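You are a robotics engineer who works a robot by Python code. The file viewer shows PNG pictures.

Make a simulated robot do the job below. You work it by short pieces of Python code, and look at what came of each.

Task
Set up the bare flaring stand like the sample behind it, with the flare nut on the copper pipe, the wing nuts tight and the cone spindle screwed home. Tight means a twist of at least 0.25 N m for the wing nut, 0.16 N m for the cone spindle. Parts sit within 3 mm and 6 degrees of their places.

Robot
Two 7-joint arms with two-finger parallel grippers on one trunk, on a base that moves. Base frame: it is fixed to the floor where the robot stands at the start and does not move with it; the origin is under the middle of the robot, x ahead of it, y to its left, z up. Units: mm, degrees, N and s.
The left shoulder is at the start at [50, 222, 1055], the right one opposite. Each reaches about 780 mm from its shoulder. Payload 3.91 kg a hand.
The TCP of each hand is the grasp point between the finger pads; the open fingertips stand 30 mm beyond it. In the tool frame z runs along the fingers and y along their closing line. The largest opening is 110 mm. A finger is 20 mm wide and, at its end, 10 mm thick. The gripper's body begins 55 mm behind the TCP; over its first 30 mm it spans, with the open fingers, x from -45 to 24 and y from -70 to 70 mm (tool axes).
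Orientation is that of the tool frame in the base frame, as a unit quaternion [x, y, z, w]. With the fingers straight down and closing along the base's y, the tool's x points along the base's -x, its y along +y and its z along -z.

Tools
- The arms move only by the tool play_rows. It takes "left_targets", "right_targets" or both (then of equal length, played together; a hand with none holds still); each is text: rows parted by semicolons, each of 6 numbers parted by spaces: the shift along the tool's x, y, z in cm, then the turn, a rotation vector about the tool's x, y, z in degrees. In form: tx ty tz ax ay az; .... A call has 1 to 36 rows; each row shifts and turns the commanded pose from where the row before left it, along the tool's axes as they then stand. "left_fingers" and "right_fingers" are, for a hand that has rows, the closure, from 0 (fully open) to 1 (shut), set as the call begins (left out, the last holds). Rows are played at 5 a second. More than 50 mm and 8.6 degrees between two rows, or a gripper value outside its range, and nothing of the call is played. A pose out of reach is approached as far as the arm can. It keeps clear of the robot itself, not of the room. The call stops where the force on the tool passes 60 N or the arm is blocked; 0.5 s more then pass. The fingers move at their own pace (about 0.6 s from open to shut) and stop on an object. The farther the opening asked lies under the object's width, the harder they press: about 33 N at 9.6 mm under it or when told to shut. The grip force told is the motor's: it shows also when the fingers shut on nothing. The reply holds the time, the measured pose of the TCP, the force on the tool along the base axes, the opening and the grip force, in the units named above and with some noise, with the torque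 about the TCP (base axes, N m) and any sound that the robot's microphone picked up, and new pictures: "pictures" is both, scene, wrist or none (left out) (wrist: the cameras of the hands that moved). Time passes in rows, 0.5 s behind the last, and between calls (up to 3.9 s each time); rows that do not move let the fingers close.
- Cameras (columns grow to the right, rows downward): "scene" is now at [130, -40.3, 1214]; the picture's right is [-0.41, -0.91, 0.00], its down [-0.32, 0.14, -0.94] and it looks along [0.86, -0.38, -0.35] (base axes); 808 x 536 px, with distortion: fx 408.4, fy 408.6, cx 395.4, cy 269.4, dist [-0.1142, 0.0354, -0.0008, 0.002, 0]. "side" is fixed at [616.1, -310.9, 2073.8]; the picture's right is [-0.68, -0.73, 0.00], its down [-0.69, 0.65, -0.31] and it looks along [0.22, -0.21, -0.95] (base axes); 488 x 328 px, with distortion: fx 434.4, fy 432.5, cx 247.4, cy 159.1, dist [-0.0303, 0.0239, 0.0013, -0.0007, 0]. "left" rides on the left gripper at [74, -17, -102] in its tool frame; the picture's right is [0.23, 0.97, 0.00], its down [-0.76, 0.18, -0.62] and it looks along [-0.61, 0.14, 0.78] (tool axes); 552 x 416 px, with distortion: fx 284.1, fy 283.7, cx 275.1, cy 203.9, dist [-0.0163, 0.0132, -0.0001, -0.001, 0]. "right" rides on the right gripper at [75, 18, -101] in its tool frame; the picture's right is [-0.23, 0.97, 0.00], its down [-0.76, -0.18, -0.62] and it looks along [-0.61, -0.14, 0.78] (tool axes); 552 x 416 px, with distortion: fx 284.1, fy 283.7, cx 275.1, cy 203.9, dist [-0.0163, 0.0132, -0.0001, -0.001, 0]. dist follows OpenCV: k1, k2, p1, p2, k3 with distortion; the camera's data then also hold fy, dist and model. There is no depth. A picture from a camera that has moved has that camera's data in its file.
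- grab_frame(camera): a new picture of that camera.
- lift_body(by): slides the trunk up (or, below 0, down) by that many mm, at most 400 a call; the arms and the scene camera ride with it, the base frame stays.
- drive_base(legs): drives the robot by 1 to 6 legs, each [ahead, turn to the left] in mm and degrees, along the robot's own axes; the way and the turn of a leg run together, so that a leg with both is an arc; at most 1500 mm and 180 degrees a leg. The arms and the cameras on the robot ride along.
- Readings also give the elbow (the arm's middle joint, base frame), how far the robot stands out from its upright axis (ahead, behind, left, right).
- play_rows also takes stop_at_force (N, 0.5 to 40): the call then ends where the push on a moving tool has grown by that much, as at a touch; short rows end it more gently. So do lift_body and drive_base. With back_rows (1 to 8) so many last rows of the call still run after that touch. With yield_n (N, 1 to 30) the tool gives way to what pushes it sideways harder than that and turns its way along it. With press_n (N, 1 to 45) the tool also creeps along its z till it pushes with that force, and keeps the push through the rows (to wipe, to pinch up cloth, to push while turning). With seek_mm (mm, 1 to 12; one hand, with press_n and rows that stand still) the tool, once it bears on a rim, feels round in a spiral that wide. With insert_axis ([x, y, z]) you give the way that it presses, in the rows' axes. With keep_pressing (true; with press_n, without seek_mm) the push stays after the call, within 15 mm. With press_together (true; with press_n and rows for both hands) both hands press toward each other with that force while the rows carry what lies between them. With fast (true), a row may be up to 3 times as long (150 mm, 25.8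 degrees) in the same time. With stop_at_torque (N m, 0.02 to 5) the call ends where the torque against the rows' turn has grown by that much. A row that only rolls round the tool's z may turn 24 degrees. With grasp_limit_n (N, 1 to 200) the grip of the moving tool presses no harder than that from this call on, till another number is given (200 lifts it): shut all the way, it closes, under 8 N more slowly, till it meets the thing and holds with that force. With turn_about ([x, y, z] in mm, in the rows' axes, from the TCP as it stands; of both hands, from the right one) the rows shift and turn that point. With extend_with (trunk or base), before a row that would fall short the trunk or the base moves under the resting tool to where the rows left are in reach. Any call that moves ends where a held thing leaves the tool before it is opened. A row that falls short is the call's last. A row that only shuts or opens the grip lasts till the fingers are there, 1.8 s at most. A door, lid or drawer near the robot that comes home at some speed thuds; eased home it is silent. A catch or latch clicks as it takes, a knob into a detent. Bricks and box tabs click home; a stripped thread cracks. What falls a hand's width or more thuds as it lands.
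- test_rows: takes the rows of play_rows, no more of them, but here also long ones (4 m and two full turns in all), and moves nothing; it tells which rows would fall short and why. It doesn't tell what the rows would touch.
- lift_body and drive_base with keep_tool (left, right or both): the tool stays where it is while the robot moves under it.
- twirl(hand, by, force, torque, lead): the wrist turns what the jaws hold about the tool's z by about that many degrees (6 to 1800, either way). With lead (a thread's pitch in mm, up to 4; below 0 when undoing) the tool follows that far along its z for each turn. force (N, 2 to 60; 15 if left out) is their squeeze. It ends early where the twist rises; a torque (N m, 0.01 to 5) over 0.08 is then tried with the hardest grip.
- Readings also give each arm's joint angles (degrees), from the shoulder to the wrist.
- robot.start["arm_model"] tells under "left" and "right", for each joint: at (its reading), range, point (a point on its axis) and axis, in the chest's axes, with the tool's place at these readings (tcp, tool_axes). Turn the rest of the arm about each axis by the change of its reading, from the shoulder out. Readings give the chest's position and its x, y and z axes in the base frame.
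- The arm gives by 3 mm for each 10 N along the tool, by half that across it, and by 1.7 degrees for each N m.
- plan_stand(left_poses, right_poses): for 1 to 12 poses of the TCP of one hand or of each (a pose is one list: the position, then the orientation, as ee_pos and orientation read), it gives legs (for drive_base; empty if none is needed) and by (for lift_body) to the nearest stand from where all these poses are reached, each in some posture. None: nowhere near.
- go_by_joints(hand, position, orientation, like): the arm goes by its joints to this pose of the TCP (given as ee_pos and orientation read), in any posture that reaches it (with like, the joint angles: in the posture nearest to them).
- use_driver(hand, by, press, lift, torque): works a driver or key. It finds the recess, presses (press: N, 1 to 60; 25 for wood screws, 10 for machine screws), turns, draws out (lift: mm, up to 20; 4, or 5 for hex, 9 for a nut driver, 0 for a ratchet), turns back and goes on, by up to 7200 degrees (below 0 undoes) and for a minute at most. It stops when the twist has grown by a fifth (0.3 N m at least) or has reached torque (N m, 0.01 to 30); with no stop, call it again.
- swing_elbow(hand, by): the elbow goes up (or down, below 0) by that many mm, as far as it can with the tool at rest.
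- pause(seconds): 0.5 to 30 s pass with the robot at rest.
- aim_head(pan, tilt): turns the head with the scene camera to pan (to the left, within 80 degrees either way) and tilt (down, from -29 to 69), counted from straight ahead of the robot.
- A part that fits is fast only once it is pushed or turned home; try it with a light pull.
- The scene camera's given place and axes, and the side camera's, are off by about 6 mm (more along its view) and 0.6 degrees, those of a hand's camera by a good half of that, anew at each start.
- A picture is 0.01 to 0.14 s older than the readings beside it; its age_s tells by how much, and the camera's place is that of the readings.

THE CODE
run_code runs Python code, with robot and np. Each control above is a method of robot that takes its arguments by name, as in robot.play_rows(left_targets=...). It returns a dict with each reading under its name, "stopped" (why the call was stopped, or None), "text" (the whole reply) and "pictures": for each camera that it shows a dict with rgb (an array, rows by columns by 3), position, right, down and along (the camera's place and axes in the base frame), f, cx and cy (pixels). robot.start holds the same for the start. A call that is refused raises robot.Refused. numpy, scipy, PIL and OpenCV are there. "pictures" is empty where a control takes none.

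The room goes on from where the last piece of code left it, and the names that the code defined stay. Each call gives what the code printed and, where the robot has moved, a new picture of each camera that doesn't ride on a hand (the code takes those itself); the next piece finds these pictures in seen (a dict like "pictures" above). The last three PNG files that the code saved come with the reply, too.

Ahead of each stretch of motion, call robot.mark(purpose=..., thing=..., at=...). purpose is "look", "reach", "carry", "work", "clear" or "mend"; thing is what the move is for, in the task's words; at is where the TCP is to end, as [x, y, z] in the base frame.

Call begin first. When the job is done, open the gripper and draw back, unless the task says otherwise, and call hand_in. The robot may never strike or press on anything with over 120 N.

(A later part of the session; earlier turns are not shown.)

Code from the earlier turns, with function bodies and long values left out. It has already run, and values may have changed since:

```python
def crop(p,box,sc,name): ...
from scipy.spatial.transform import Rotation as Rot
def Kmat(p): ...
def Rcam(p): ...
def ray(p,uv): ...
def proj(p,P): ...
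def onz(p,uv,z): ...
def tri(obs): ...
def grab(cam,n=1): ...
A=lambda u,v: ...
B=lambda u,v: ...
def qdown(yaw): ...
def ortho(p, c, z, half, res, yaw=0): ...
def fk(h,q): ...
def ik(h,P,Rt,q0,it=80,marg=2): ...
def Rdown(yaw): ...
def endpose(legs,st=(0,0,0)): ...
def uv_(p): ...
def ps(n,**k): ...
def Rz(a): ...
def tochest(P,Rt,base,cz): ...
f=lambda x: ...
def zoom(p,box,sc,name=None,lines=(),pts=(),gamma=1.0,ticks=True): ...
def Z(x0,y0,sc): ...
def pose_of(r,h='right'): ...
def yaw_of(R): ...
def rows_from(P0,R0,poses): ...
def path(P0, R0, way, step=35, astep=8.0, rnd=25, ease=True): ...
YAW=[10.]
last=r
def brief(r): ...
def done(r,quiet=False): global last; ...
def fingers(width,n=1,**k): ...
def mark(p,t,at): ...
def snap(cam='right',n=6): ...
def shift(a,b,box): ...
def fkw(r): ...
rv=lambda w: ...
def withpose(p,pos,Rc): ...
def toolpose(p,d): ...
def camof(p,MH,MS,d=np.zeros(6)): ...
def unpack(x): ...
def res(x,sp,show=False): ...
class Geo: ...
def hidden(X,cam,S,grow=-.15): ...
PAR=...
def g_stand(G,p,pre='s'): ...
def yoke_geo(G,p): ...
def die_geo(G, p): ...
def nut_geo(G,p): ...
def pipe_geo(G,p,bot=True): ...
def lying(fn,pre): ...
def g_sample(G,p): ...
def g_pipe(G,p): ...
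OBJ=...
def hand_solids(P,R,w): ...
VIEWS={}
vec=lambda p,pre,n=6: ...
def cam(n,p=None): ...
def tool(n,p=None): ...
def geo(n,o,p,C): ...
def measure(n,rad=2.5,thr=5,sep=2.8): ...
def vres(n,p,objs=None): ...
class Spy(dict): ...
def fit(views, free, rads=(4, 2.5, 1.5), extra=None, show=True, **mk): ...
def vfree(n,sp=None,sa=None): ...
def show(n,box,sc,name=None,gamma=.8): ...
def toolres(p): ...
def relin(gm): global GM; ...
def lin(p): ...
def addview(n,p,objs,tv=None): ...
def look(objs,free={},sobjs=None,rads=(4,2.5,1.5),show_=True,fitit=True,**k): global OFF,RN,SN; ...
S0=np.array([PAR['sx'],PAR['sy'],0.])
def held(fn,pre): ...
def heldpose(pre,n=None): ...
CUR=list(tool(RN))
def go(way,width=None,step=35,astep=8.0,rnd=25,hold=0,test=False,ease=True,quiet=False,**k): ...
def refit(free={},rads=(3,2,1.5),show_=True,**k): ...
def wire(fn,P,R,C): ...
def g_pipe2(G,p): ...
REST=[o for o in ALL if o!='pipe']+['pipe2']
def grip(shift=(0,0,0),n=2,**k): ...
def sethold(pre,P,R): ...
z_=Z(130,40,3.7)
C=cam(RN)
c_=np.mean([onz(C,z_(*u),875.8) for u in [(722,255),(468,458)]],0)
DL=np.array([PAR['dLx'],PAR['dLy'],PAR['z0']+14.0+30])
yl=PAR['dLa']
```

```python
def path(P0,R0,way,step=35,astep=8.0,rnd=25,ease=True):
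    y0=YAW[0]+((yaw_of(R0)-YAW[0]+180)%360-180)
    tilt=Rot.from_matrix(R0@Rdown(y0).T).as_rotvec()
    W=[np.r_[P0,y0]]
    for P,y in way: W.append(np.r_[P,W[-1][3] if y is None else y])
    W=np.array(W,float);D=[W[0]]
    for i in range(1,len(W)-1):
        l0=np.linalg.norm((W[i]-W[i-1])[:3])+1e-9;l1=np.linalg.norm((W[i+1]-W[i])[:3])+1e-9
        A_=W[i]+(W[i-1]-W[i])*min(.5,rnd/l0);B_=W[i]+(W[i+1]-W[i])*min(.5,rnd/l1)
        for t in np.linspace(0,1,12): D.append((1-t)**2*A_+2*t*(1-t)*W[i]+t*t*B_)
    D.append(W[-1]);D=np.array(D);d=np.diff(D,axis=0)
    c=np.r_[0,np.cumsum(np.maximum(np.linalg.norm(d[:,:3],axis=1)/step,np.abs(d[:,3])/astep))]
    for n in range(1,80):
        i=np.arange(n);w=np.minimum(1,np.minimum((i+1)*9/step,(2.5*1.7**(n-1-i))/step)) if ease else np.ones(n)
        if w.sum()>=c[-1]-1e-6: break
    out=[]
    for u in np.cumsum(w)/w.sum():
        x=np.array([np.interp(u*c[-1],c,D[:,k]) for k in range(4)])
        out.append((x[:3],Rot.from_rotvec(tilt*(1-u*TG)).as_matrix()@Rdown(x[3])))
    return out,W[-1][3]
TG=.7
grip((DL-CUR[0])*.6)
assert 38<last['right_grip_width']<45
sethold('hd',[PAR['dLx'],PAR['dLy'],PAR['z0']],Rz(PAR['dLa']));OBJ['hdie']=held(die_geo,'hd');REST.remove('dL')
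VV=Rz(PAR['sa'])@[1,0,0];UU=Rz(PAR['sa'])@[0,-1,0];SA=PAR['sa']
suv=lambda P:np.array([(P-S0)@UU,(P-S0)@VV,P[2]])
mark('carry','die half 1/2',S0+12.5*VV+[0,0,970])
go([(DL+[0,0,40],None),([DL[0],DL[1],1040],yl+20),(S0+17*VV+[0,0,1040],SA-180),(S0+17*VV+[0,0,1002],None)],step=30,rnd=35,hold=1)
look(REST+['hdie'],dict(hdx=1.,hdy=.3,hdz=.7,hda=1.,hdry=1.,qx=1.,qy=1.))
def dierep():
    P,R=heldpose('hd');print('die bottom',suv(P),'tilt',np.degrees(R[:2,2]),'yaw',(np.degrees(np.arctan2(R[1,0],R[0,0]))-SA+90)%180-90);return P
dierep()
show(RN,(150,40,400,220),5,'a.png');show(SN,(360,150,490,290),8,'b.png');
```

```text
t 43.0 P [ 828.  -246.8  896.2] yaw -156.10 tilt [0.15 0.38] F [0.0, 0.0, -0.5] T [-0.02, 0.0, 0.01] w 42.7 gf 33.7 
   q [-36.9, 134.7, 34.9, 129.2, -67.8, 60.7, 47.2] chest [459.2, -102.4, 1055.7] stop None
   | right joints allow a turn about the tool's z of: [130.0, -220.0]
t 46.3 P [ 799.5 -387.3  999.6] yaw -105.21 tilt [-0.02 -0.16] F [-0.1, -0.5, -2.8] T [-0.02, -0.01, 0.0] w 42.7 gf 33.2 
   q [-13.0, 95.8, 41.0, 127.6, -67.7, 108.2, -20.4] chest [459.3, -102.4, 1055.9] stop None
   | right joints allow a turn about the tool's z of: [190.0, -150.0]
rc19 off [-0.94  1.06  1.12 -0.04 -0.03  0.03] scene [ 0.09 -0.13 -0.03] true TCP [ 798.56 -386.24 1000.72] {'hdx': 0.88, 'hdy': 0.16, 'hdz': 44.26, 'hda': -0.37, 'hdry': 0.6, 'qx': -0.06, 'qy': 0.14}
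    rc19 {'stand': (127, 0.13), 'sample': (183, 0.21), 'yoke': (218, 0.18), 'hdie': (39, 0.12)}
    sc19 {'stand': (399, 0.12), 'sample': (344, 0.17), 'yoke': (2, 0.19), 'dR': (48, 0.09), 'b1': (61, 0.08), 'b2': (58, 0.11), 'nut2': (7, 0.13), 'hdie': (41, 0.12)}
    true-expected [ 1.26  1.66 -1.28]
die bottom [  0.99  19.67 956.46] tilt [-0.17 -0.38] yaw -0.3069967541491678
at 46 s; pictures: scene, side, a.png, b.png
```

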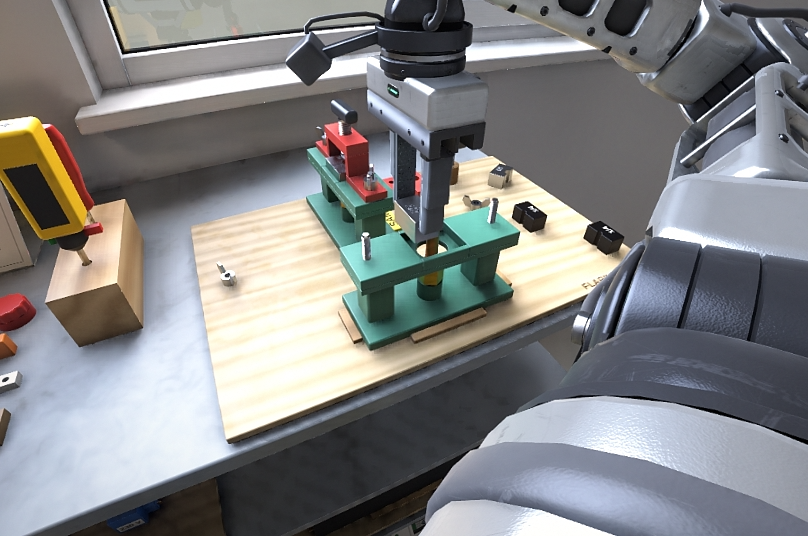

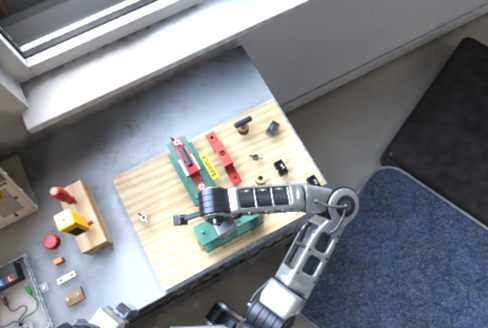

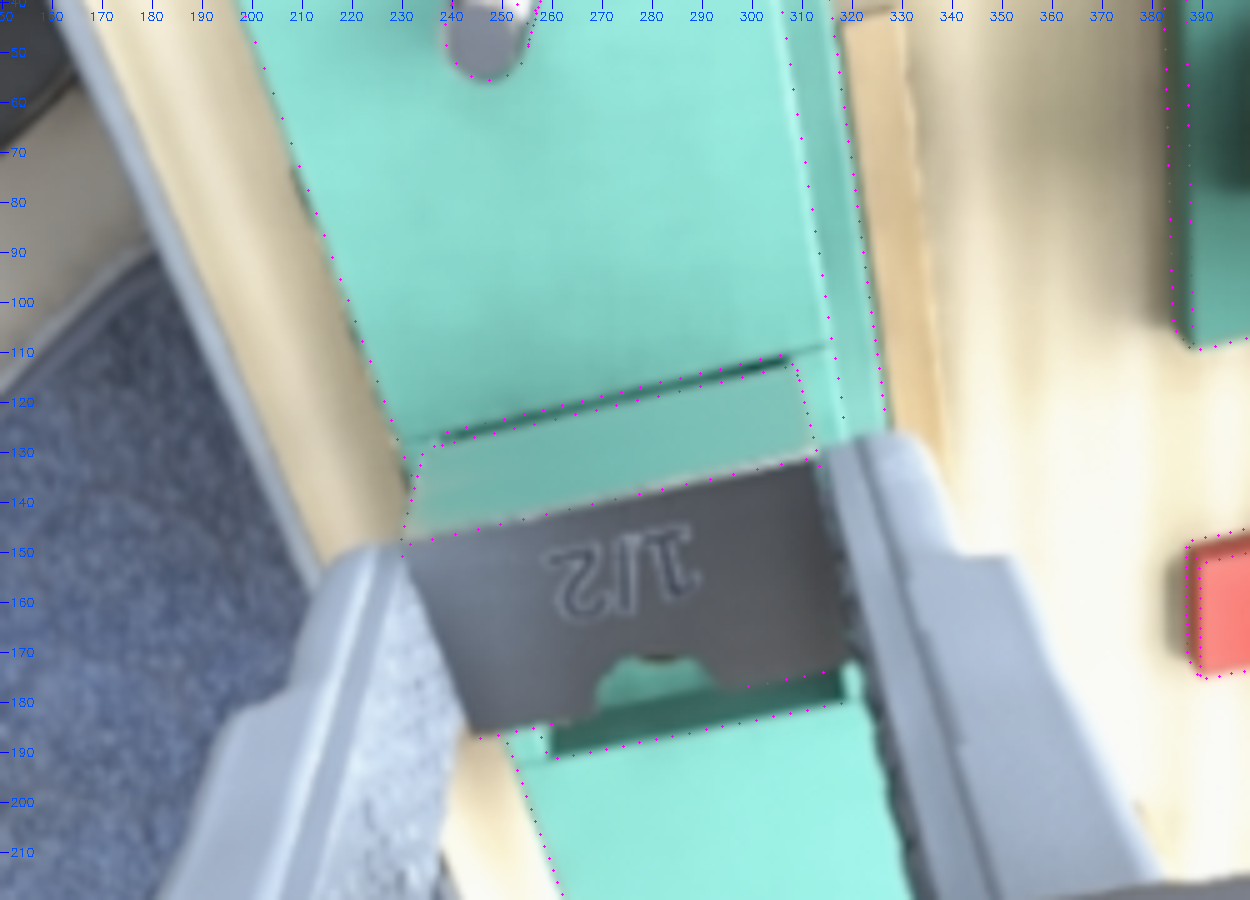

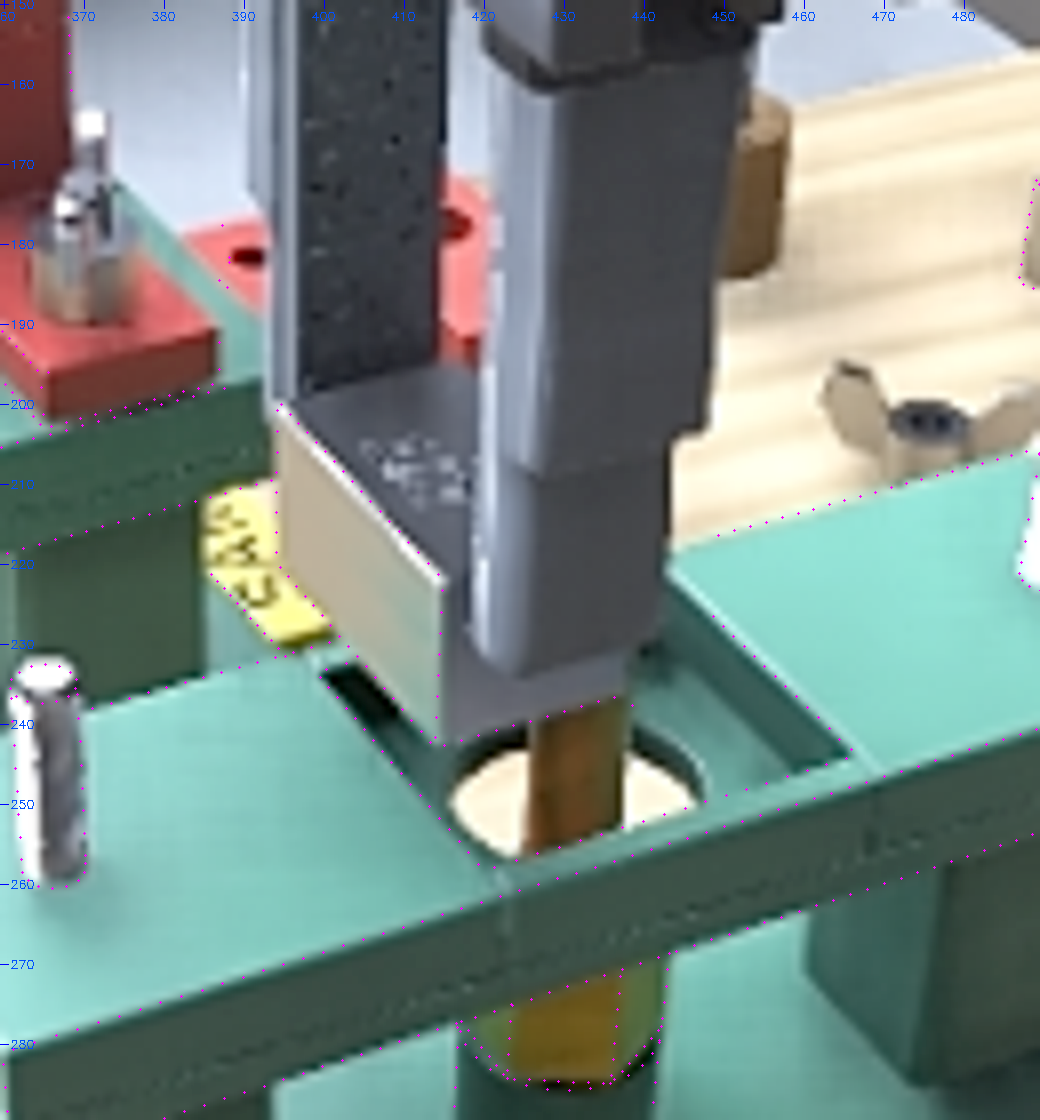

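```python
W_=lambda u,v,z:S0+u*UU+v*VV+[0,0,z]
hoff=CUR[0]-heldpose('hd')[0]
go([(W_(0,16,948)+hoff,SA-180+.3),(W_(0,12.8,941)+hoff,None)],step=5,rnd=3,hold=1)
look(REST+['hdie']);P=dierep()
e_=suv(P)-[0,12.8,941]
assert np.abs(e_).max()<2
hoff=CUR[0]-P
go([(W_(0,12.8,939.8)+hoff,None),(W_(0,12.8,924)+hoff,None)],step=2,rnd=.5,stop_at_force=5)
look(REST+['hdie']);P=dierep()
show(RN,(150,40,400,220),5,'a.png');show(SN,(360,150,490,290),8,'b.png');
```

```text
t 47.7 P [ 798.2 -392.8  984.9] yaw -104.70 tilt [ 0.07 -0.09] F [0.0, -1.0, -1.7] T [-0.01, -0.01, -0.03] w 42.7 gf 33.0 
   q [-13.1, 91.8, 40.0, 129.3, -71.0, 109.4, -21.4] chest [459.3, -102.4, 1055.9] stop None
   | right joints allow a turn about the tool's z of: [190.0, -150.0]
rc20 off [-2.15  0.12  0.71 -0.09 -0.01 -0.01] scene [ 0.11 -0.1  -0.08] true TCP [ 796.05 -392.68  985.61] {}
    rc20 {'stand': (137, 0.16), 'sample': (158, 0.27), 'yoke': (195, 0.21), 'hdie': (50, 0.1)}
    sc20 {'stand': (372, 0.13), 'sample': (352, 0.17), 'yoke': (12, 0.1), 'dR': (18, 0.14), 'b1': (61, 0.07), 'b2': (59, 0.11), 'nut2': (7, 0.13), 'hdie': (30, 0.2)}
    true-expected [ 0.25 -0.07  0.35]
die bottom [  0.3   12.83 941.35] tilt [-0.24 -0.4 ] yaw 0.15686016260957558
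t 50.2 P [ 797.6 -393.2  969.2] yaw -104.79 tilt [0.04 0.32] F [-0.1, -0.2, -1.8] T [0.01, -0.02, 0.0] w 42.7 gf 32.5 
   q [-13.8, 89.7, 38.7, 130.5, -73.4, 108.7, -21.6] chest [459.3, -102.4, 1055.9] stop stopped in row 9 (right hand): the force on the tool changed by as much as was asked; the commanded pose now lies on the row's line, as far along as the tool got
   | right joints allow a turn about the tool's z of: [190.0, -150.0]
   | stopped in row 9 (right hand): the force on the tool changed by as much as was asked; the commanded pose now lies on the row's line, as far along as the tool got
rc21 off [-1.87  0.42  2.01 -0.12  0.07  0.06] scene [ 0.07 -0.08 -0.08] true TCP [ 795.73 -392.78  971.21] {}
    rc21 {'stand': (134, 0.19), 'sample': (149, 0.31), 'yoke': (148, 0.15), 'pipe2': (21, 0.56), 'hdie': (31, 0.14)}
    sc21 {'stand': (361, 0.13), 'sample': (352, 0.17), 'yoke': (14, 0.08), 'dR': (7, 0.23), 'b1': (60, 0.07), 'b2': (58, 0.11), 'nut2': (7, 0.1), 'hdie': (18, 0.22)}
    true-expected [0.28 0.3  1.29]
die bottom [ -0.15  12.91 926.95] tilt [-0.12 -0.79] yaw 0.13671038897138033
at 50 s; pictures: scene, side, a.png, b.png
```

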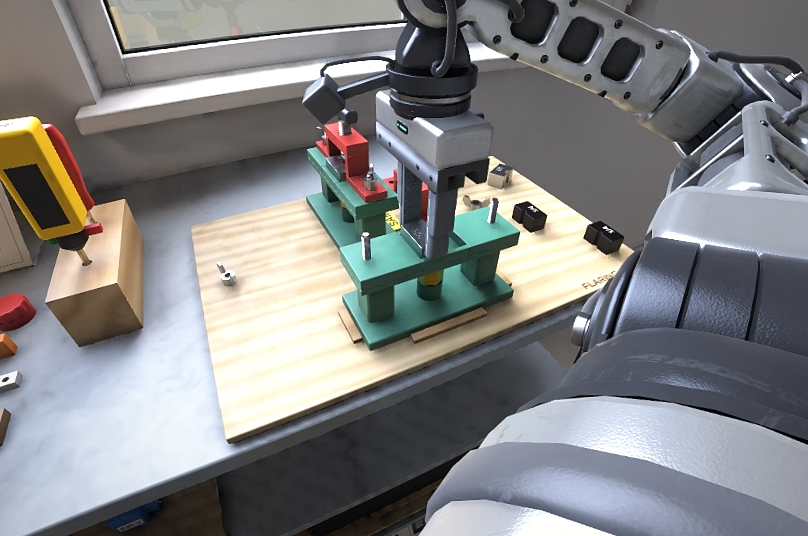

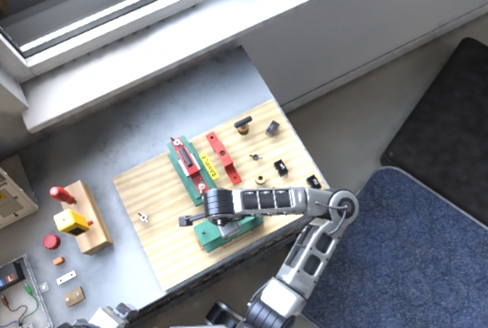

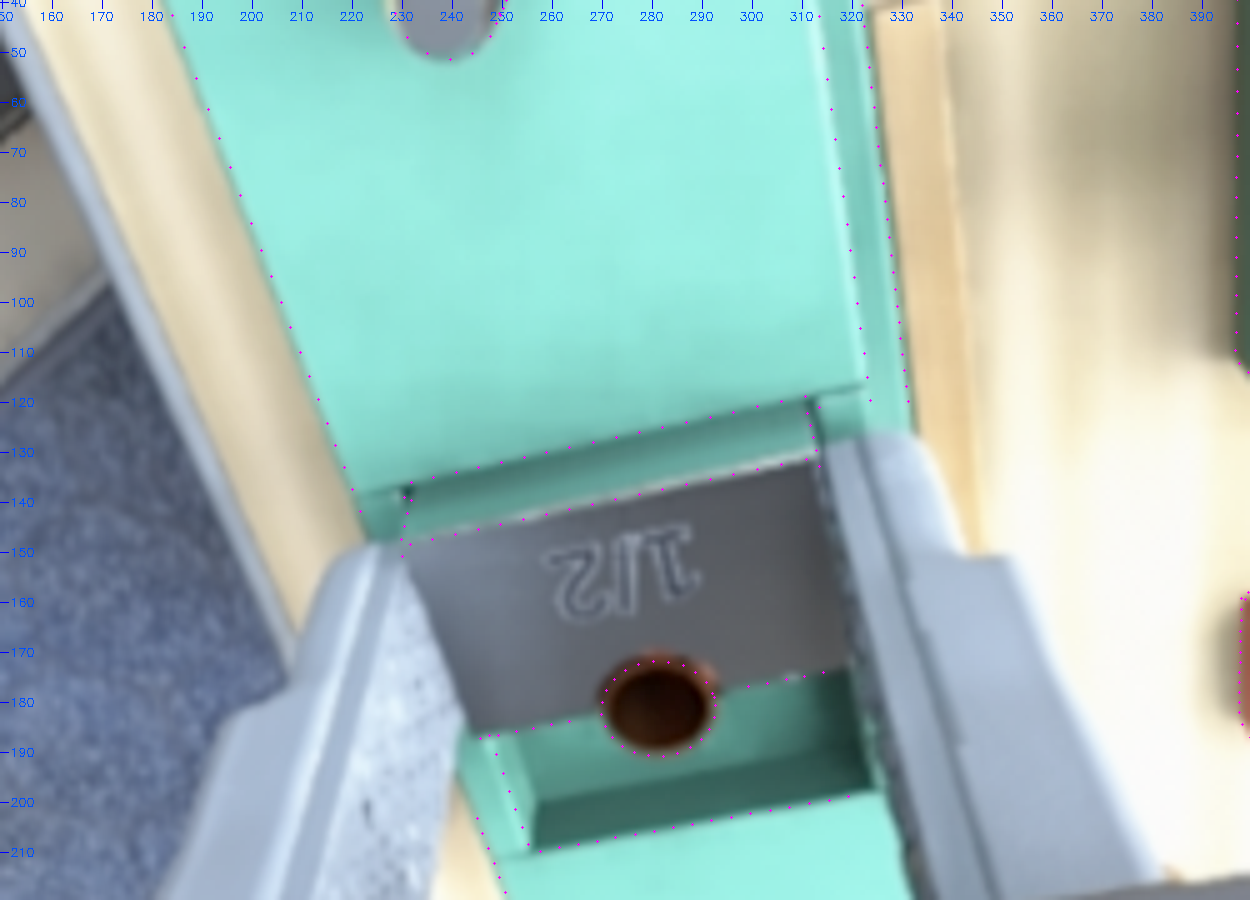

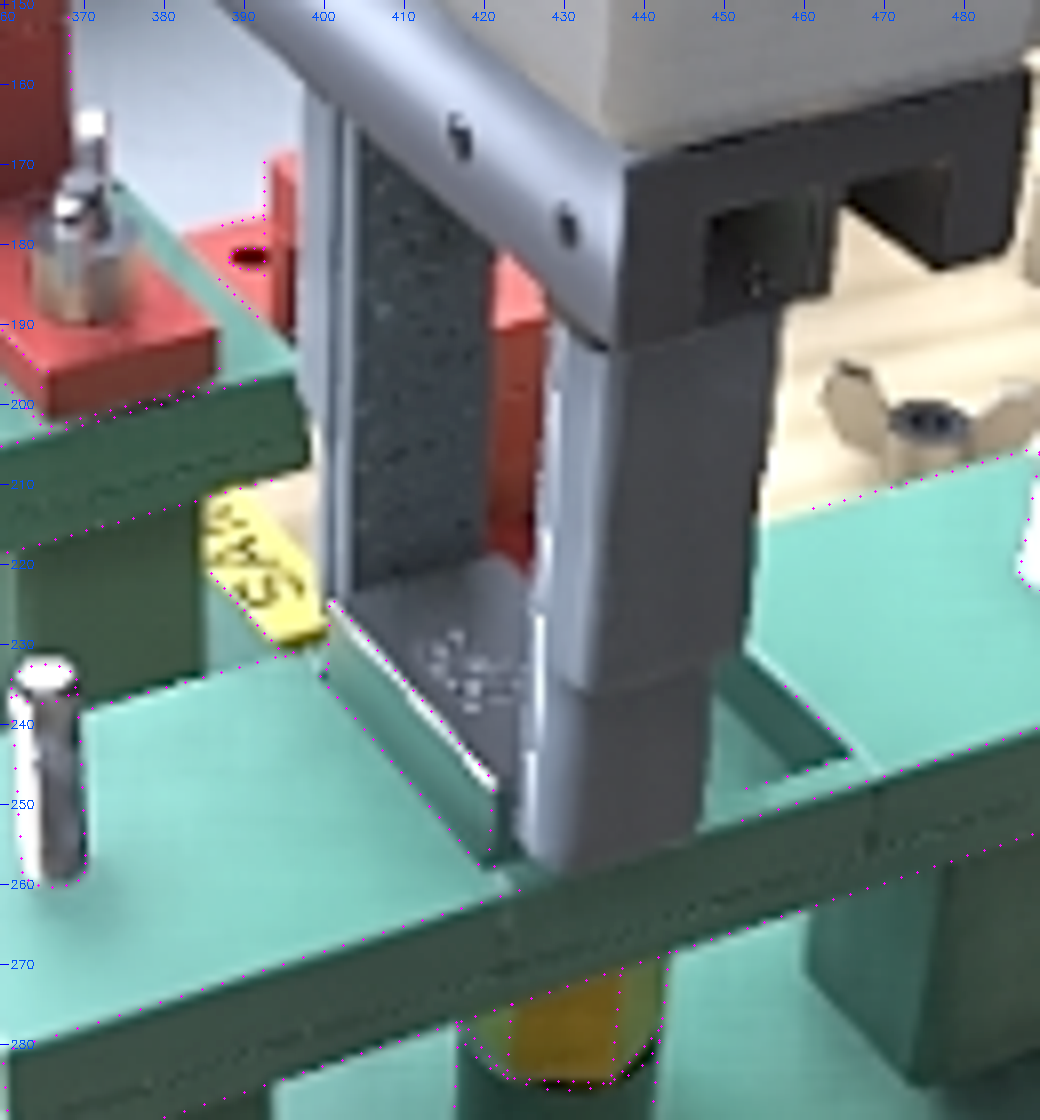

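```python
mark('clear','die half 1/2',CUR[0]+[0,0,25])
fingers(62)
c0=CUR[0].copy()
DR=np.array([PAR['dRx'],PAR['dRy'],PAR['z0']+14.0+30]);yr=PAR['dRa']
way=[(c0+[0,0,25],None),(c0+[0,-5,68],-108),([DR[0],DR[1],1010],yr),([DR[0],DR[1],915],None)]
go(way,test=True)
mark('reach','die half 1/2',DR)
go(way,rnd=40,hold=1)
OBJ['d1']=lambda G,p:die_geo(G.at(W_(p['d1u'],p['d1v'],p['d1z']),Rz(SA+180+p['d1a'])),p);PAR.update(d1u=0.,d1v=12.8,d1z=926.6,d1a=0.);REST.append('d1')
look(REST,dict(dRx=.5,dRy=.5,dRa=1.,d1u=.5,d1v=.5,d1z=.5,d1a=1.));print('die in tool',CUR[1].T@(DR-CUR[0]))
show(RN,(0,0,552,260),2.8,'a.png');show(SN,(340,90,560,310),5,'b.png');
```

```text
t 50.7 P [ 797.6 -393.2  969.2] yaw -104.79 tilt [0.04 0.32] F [0.5, 1.0, 0.5] T [-0.01, -0.05, 0.01] w 61.9 gf 0.0 
   q [-13.8, 89.7, 38.7, 130.4, -73.4, 108.7, -21.6] chest [459.2, -102.4, 1055.9] stop None
   | right_mean force: [-0.05, -0.27, -0.49]
   | right joints allow a turn about the tool's z of: [190.0, -150.0]
19 every row is in reach
t 55.3 P [ 914.9 -693.1  916.2] yaw -165.99 tilt [-0.13  0.1 ] F [-0.3, -0.7, -0.5] T [-0.02, 0.01, -0.01] w 61.9 gf 0.1 
   q [-20.2, 107.1, 2.5, 58.2, -66.5, 83.5, -33.3] chest [459.0, -101.3, 1054.7] stop None
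   | right joints allow a turn about the tool's z of: [250.0, -140.0]
rc22 off [-1.97  1.56 -0.21  0.06  0.15  0.09] scene [ 0.05 -0.14  0.06] true TCP [ 912.93 -691.54  915.99] {'dRx': 914.23, 'dRy': -692.18, 'dRa': -165.41, 'd1u': -0.02, 'd1v': 13.3, 'd1z': 926.34, 'd1a': 0.34}
    rc22 {'stand': (14, 0.97), 'yoke': (63, 0.19), 'dR': (70, 0.2)}
    sc22 {'stand': (407, 0.12), 'sample': (356, 0.19), 'yoke': (151, 0.1), 'dR': (27, 0.16), 'b1': (58, 0.08), 'b2': (58, 0.12), 'pipe2': (8, 1.42), 'nut2': (7, 0.14), 'd1': (35, 0.25)}
    true-expected [-1.32  0.37  0.99]
die in tool [ 1.27  0.75 19.18]
at 55 s; pictures: scene, side, a.png, b.png
```

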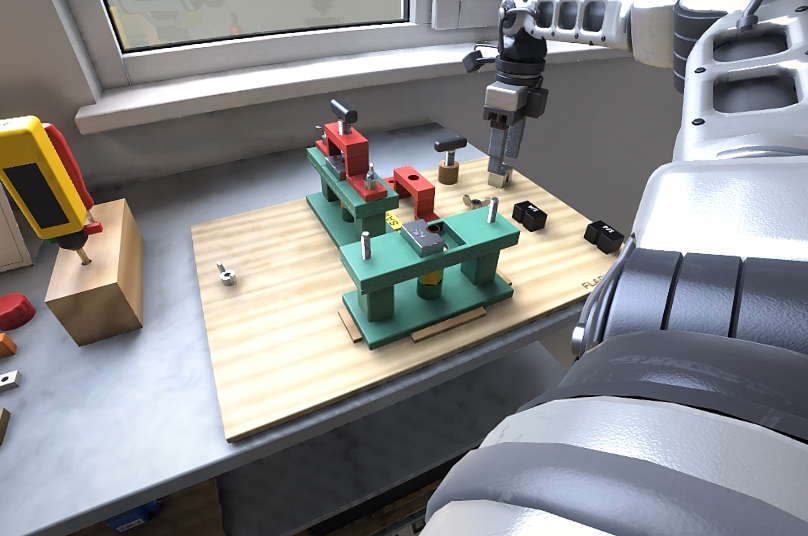

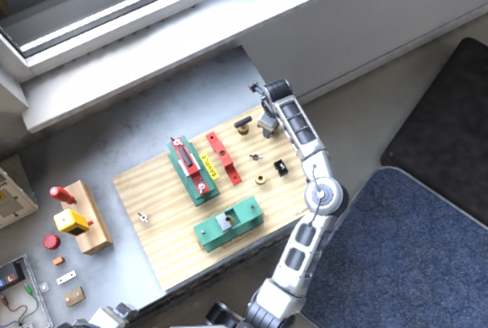

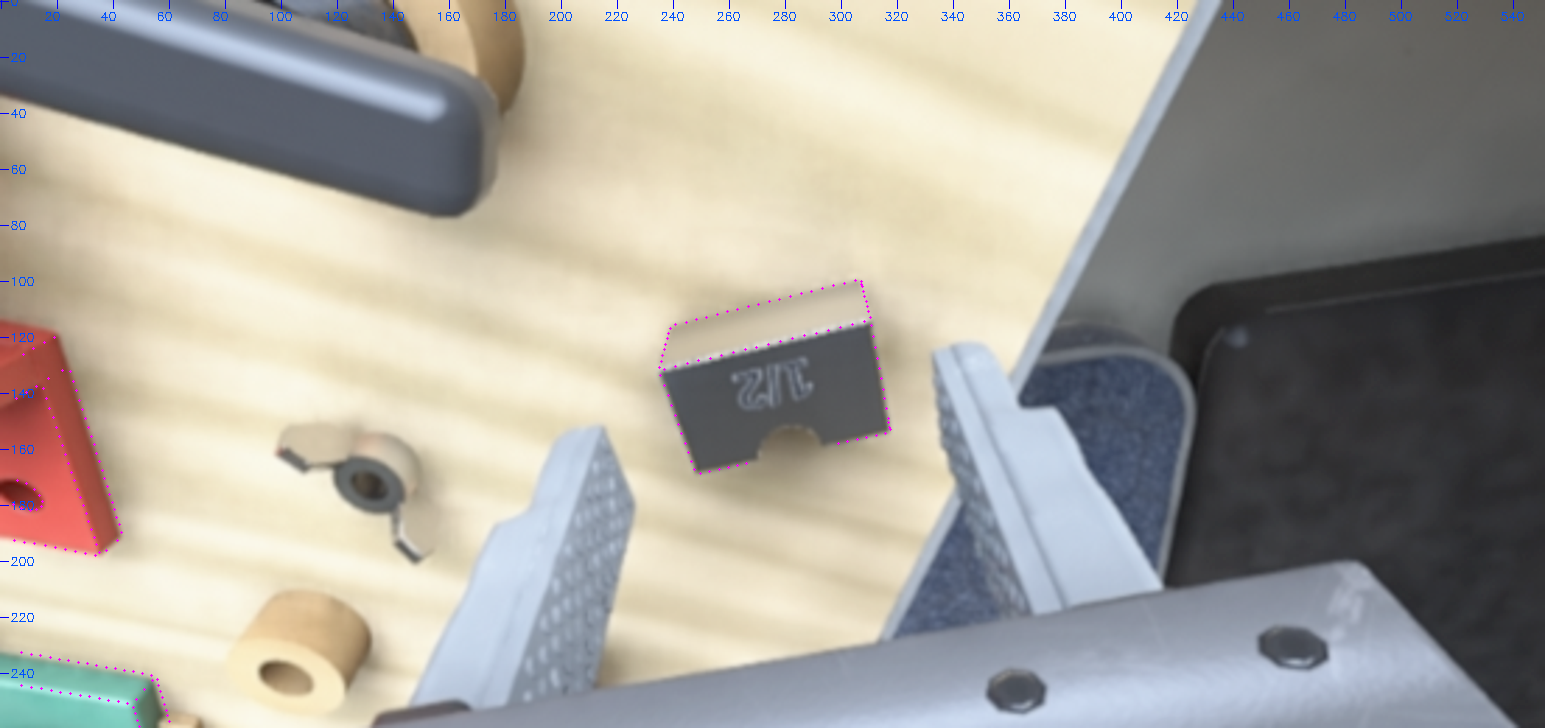

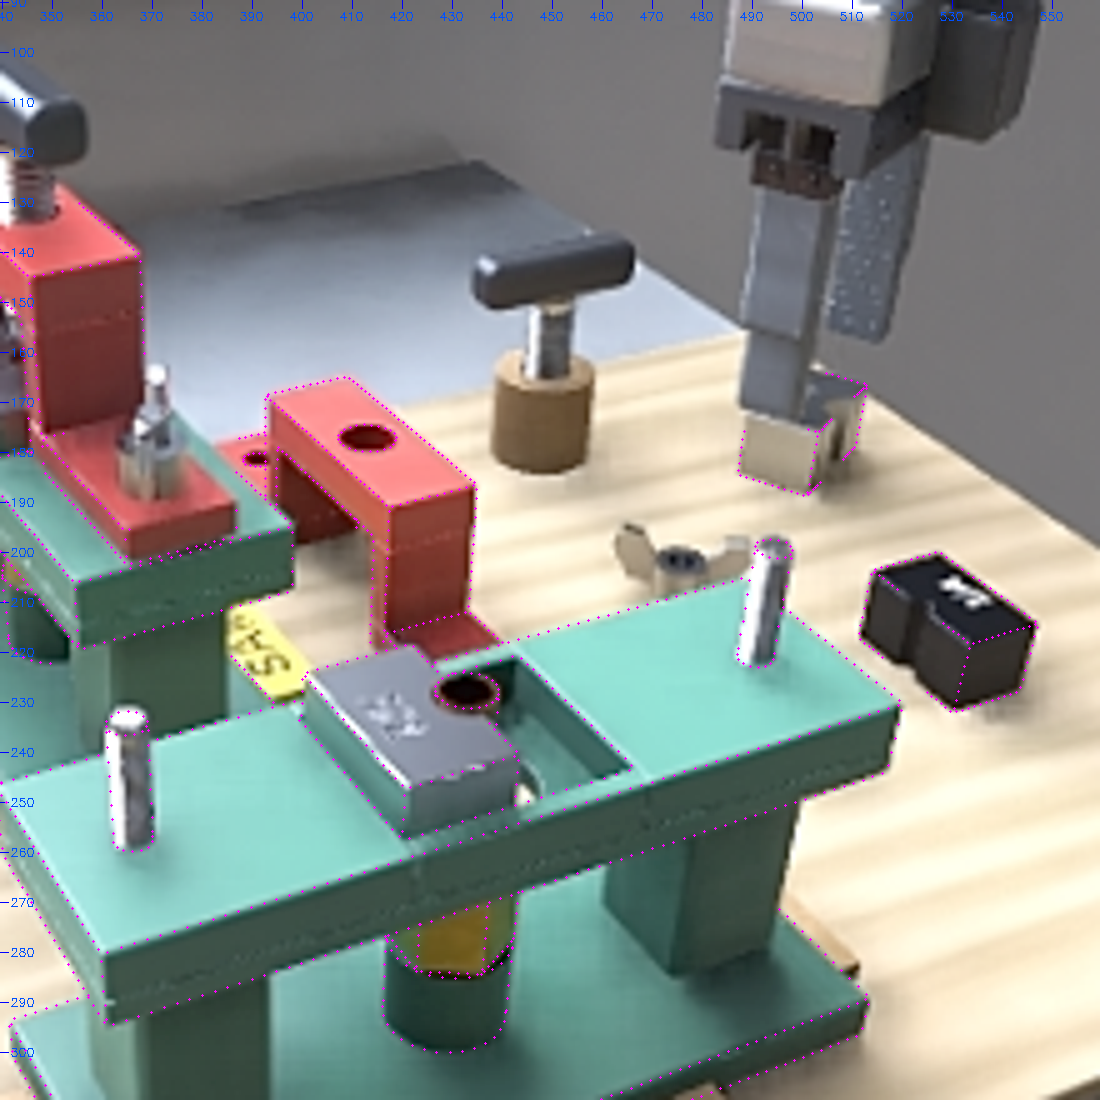

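```python
DR=np.array([PAR['dRx'],PAR['dRy'],PAR['z0']+14.0+30]);yr=PAR['dRa']
go([(DR+[0,0,13],yr),(DR,None)],step=5,rnd=3,stop_at_force=5)
look(REST,dict(dRx=.3,dRy=.3,dRa=.5));print('die in tool',CUR[1].T@(DR-CUR[0]))
assert np.linalg.norm(DR-CUR[0])<3.5
grip((DR-CUR[0])*.6)
assert 38<last['right_grip_width']<45
sethold('hd',[PAR['dRx'],PAR['dRy'],PAR['z0']],Rz(PAR['dRa']));REST.remove('dR')
way=[(DR+[0,0,40],None),([DR[0]-15,DR[1]+25,1010],yr-25),(W_(0,-60,1045),SA-350),(W_(0,-18,1035),SA-360),(W_(0,-18,1003),None)]
go(way+[(W_(0,-13,970),None)],step=30,rnd=35,test=True)
```

```text
t 56.7 P [ 915.9 -693.4  895.4] yaw -165.41 tilt [-0.03  0.23] F [0.3, 0.4, -0.2] T [0.03, -0.03, 0.02] w 61.9 gf 0.2 
   q [-23.7, 106.3, 3.5, 58.3, -65.9, 80.8, -33.9] chest [459.0, -101.3, 1054.7] stop None
   | right joints allow a turn about the tool's z of: [250.0, -140.0]
rc23 off [-1.4   1.63  0.21  0.04  0.16 -0.01] scene [ 0.04 -0.12  0.07] true TCP [ 914.5  -691.77  895.61] {'dRx': 914.3, 'dRy': -692.26, 'dRa': -165.45}
    rc23 {'stand': (5, 1.23), 'yoke': (29, 0.16), 'dR': (73, 0.26)}
    sc23 {'stand': (405, 0.13), 'sample': (355, 0.19), 'yoke': (151, 0.09), 'dR': (16, 0.21), 'b1': (58, 0.09), 'b2': (57, 0.11), 'pipe2': (8, 1.36), 'nut2': (7, 0.22), 'd1': (33, 0.28)}
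    true-expected [ 0.27  0.41 -1.19]
die in tool [-0.37  0.32 -1.19]
t 58.0 P [ 915.9 -693.6  895.9] yaw -165.41 tilt [-0.01  0.11] F [-0.1, -0.3, -0.3] T [0.03, 0.02, -0.01] w 42.6 gf 33.1 
   q [-23.4, 106.2, 3.3, 58.4, -66.1, 80.8, -33.8] chest [459.1, -101.4, 1054.7] stop None
   | right joints allow a turn about the tool's z of: [250.0, -140.0]
23 every row is in reach
at 58 s; pictures: scene, side
```

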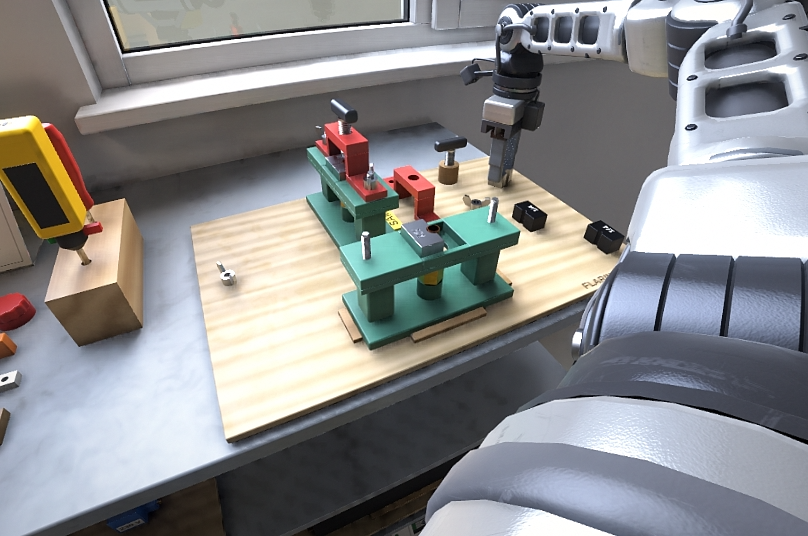

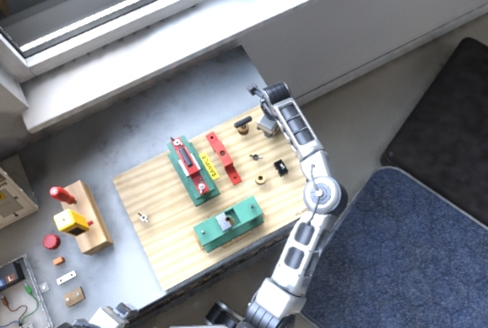

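```python
mark('carry','die half 1/2',W_(0,-13,970))
go(way,step=30,rnd=35,hold=1)
look(REST+['hdie'],dict(hdx=1.,hdy=.3,hdz=.7,hda=1.,hdry=1.,qx=1.,qy=1.,d1u=.3,d1v=.3));dierep()
show(RN,(150,40,400,220),5,'a.png');show(SN,(370,150,500,290),8,'b.png');
```

```text
t 62.7 P [ 790.1 -424.  1000.6] yaw 75.05 tilt [ 0.32 -0.04] F [0.2, 0.2, -1.9] T [0.02, 0.01, -0.03] w 42.6 gf 32.8 
   q [23.7, 131.9, -16.4, 127.2, -52.1, 77.3, 133.4] chest [460.2, -101.8, 1054.6] stop None
   | right joints allow a turn about the tool's z of: [50.0, -320.0]
rc24 off [-1.99  2.37  0.66 -0.1   0.09 -0.02] scene [ 0.04 -0.1   0.03] true TCP [ 788.11 -421.63 1001.26] {'hdx': -0.16, 'hdy': 0.29, 'hdz': 42.69, 'hda': -0.16, 'hdry': 0.47, 'qx': -1.29, 'qy': 1.58, 'd1u': 0.14, 'd1v': 13.18}
    rc24 {'stand': (125, 0.14), 'sample': (345, 0.25), 'yoke': (112, 0.28), 'd1': (19, 0.16), 'hdie': (46, 0.13)}
    sc24 {'stand': (375, 0.12), 'sample': (356, 0.18), 'yoke': (118, 0.09), 'b1': (61, 0.08), 'b2': (57, 0.09), 'pipe2': (8, 0.33), 'nut2': (7, 0.11), 'd1': (34, 0.18), 'hdie': (23, 0.35)}
    true-expected [ 0.    0.05 -1.74]
die bottom [ -0.11 -17.85 958.57] tilt [-0.11  0.6 ] yaw 0.10236145488634918
at 63 s; pictures: scene, side, a.png, b.png
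```

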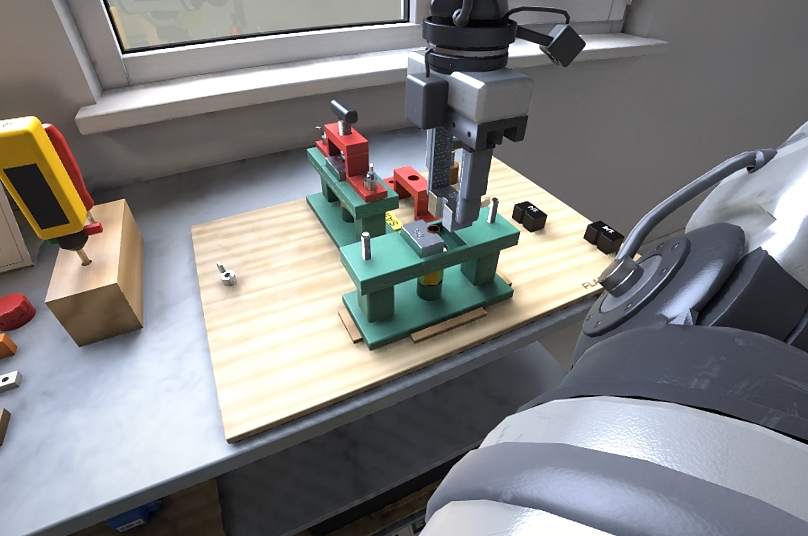

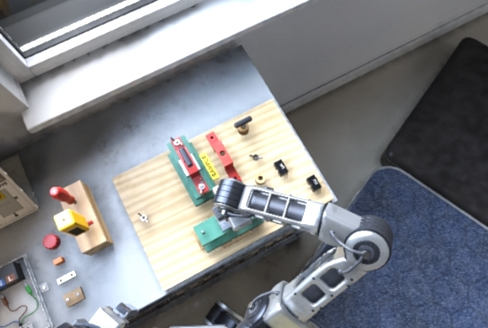

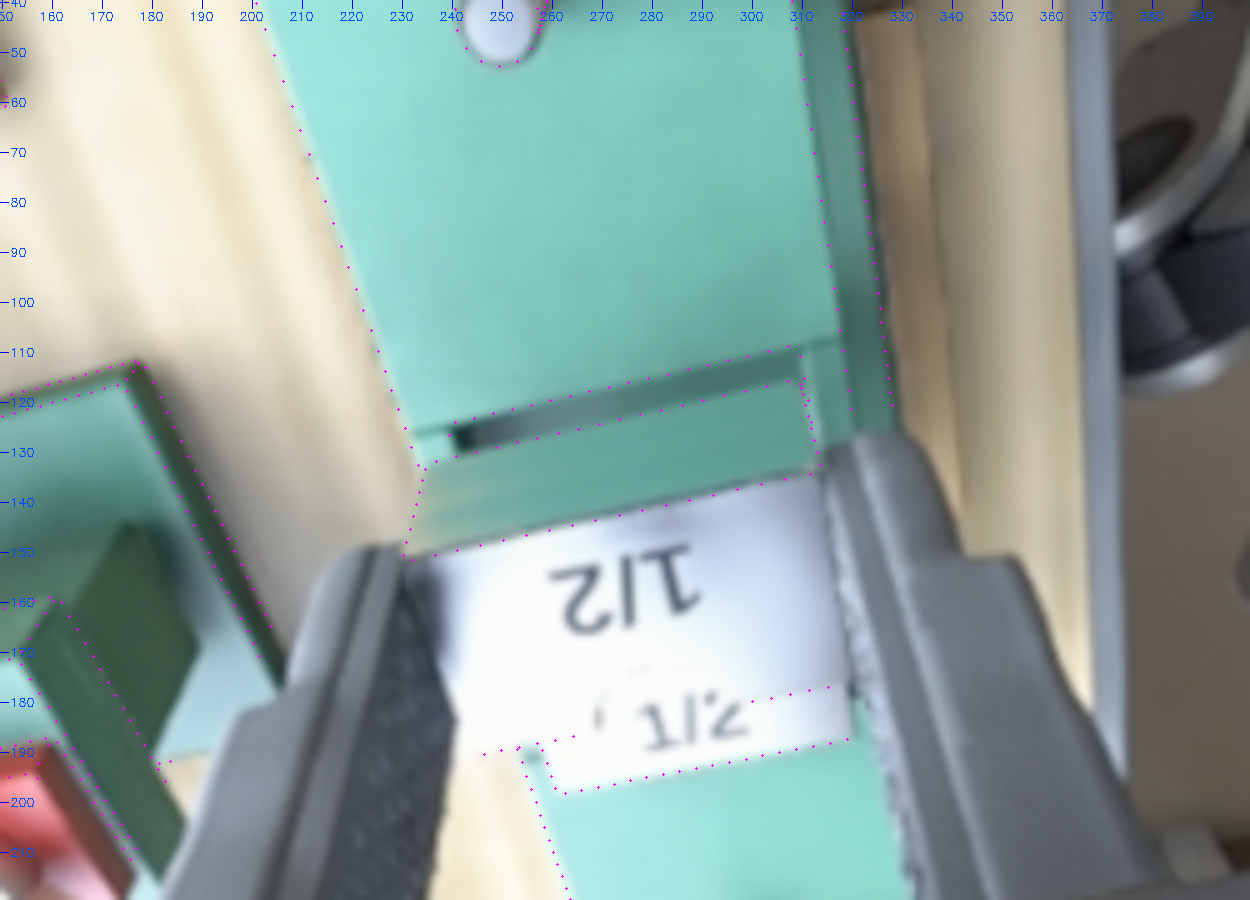

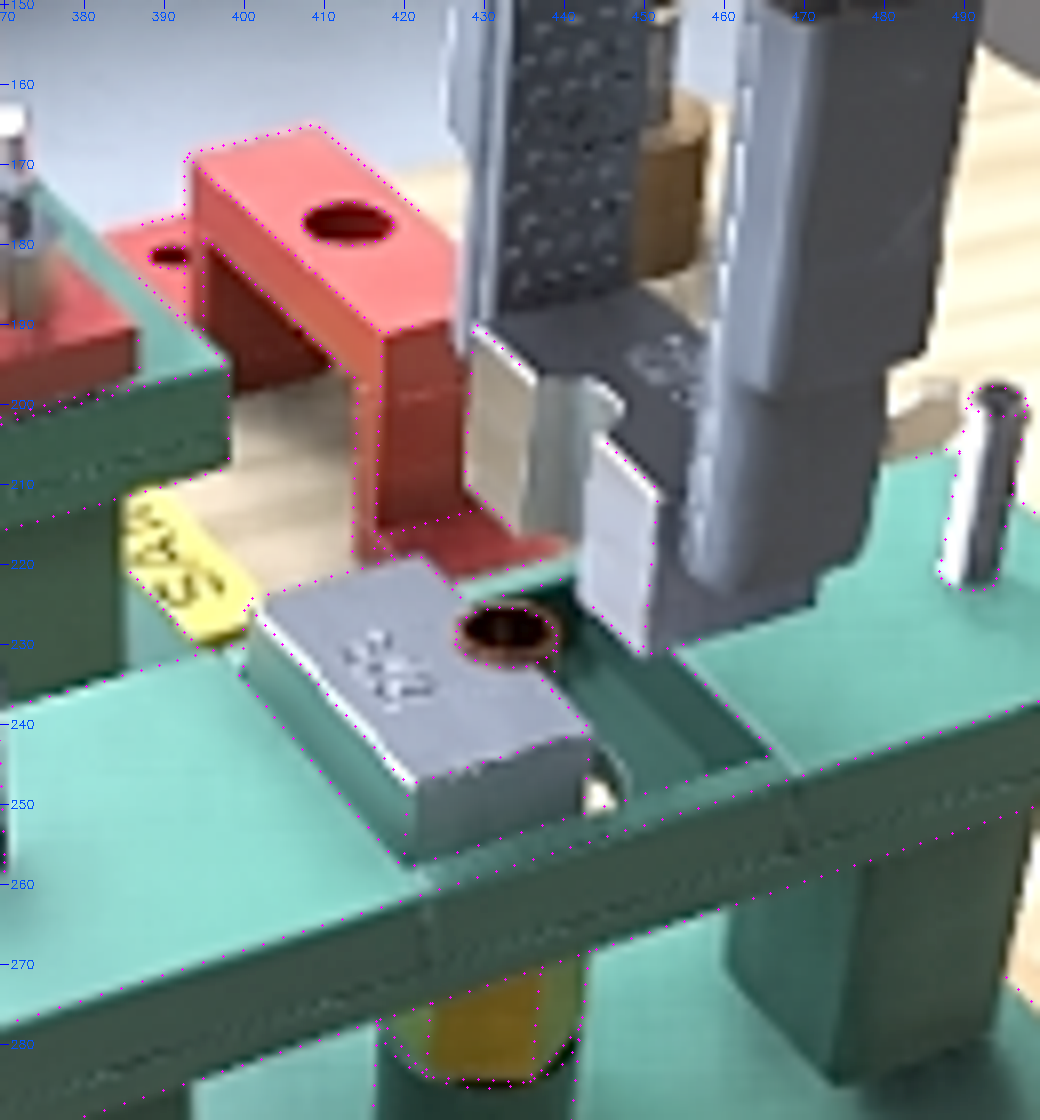

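```python
PAR.update(qx=0.,qy=0.);REST.remove('pipe2')
hoff=CUR[0]-heldpose('hd')[0]
go([(W_(0,-16.5,947)+hoff,SA-360+.1),(W_(0,-12.9,941)+hoff,None)],step=5,rnd=3,hold=1)
look(REST+['hdie']);P=dierep()
e_=suv(P)-[0,-12.7,941]
assert np.abs(e_).max()<2
hoff=CUR[0]-P
go([(W_(0,-12.7,min(P[2]-.3,940))+hoff,None),(W_(0,-12.7,924)+hoff,None)],step=2,rnd=.5,stop_at_force=5)
look(REST+['hdie']);P=dierep()
show(RN,(150,40,400,220),5,'a.png');show(SN,(370,150,500,290),8,'b.png');
```

```text
t 64.0 P [ 788.1 -419.4  984.3] yaw 75.05 tilt [ 0.32 -0.04] F [0.1, -0.5, -2.2] T [0.0, -0.01, 0.0] w 42.6 gf 32.8 
   q [22.3, 131.0, -17.6, 129.2, -54.3, 74.3, 135.1] chest [460.2, -101.7, 1054.6] stop None
   | right joints allow a turn about the tool's z of: [50.0, -320.0]
rc25 off [ 0.02  1.19 -0.56 -0.11  0.24  0.05] scene [ 0.05 -0.07  0.01] true TCP [ 788.12 -418.21  983.74] {}
    rc25 {'stand': (98, 0.21), 'sample': (286, 0.26), 'yoke': (121, 0.35), 'd1': (27, 0.21), 'hdie': (28, 0.06)}
    sc25 {'stand': (360, 0.13), 'sample': (356, 0.18), 'yoke': (101, 0.09), 'b1': (62, 0.07), 'b2': (58, 0.11), 'nut2': (7, 0.14), 'd1': (35, 0.23), 'hdie': (16, 0.23)}
    true-expected [-1.39 -1.33  0.06]
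die bottom [ -1.09 -14.59 941.06] tilt [0.04 0.61] yaw 0.1671142198134561
t 66.8 P [ 791.  -417.2  969.8] yaw 74.89 tilt [ 0.14 -0.18] F [-0.4, -0.5, 0.3] T [-0.05, 0.08, -0.03] w 42.6 gf 32.8 
   q [20.3, 130.3, -18.1, 130.2, -56.2, 71.9, 136.4] chest [460.1, -101.7, 1054.6] stop stopped in row 10 (right hand): the force on the tool changed by as much as was asked; the commanded pose now lies on the row's line, as far along as the tool got
   | right joints allow a turn about the tool's z of: [40.0, -320.0]
   | stopped in row 10 (right hand): the force on the tool changed by as much as was asked; the commanded pose now lies on the row's line, as far along as the tool got
rc26 off [-0.9   1.16 -0.17 -0.11  0.16  0.17] scene [-0.01 -0.13  0.01] true TCP [ 790.1  -416.04  969.63] {}
    rc26 {'stand': (112, 0.37), 'sample': (257, 0.22), 'yoke': (111, 0.46), 'd1': (26, 0.35), 'hdie': (21, 0.07)}
    sc26 {'stand': (344, 0.12), 'sample': (356, 0.18), 'yoke': (78, 0.08), 'b1': (62, 0.07), 'b2': (59, 0.14), 'nut2': (7, 0.06), 'd1': (32, 0.39)}
    true-expected [-0.93 -0.03  0.38]
die bottom [  0.2  -12.1  926.94] tilt [0.14 0.75] yaw 0.130755455960184
at 67 s; pictures: scene, side, a.png, b.png
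```

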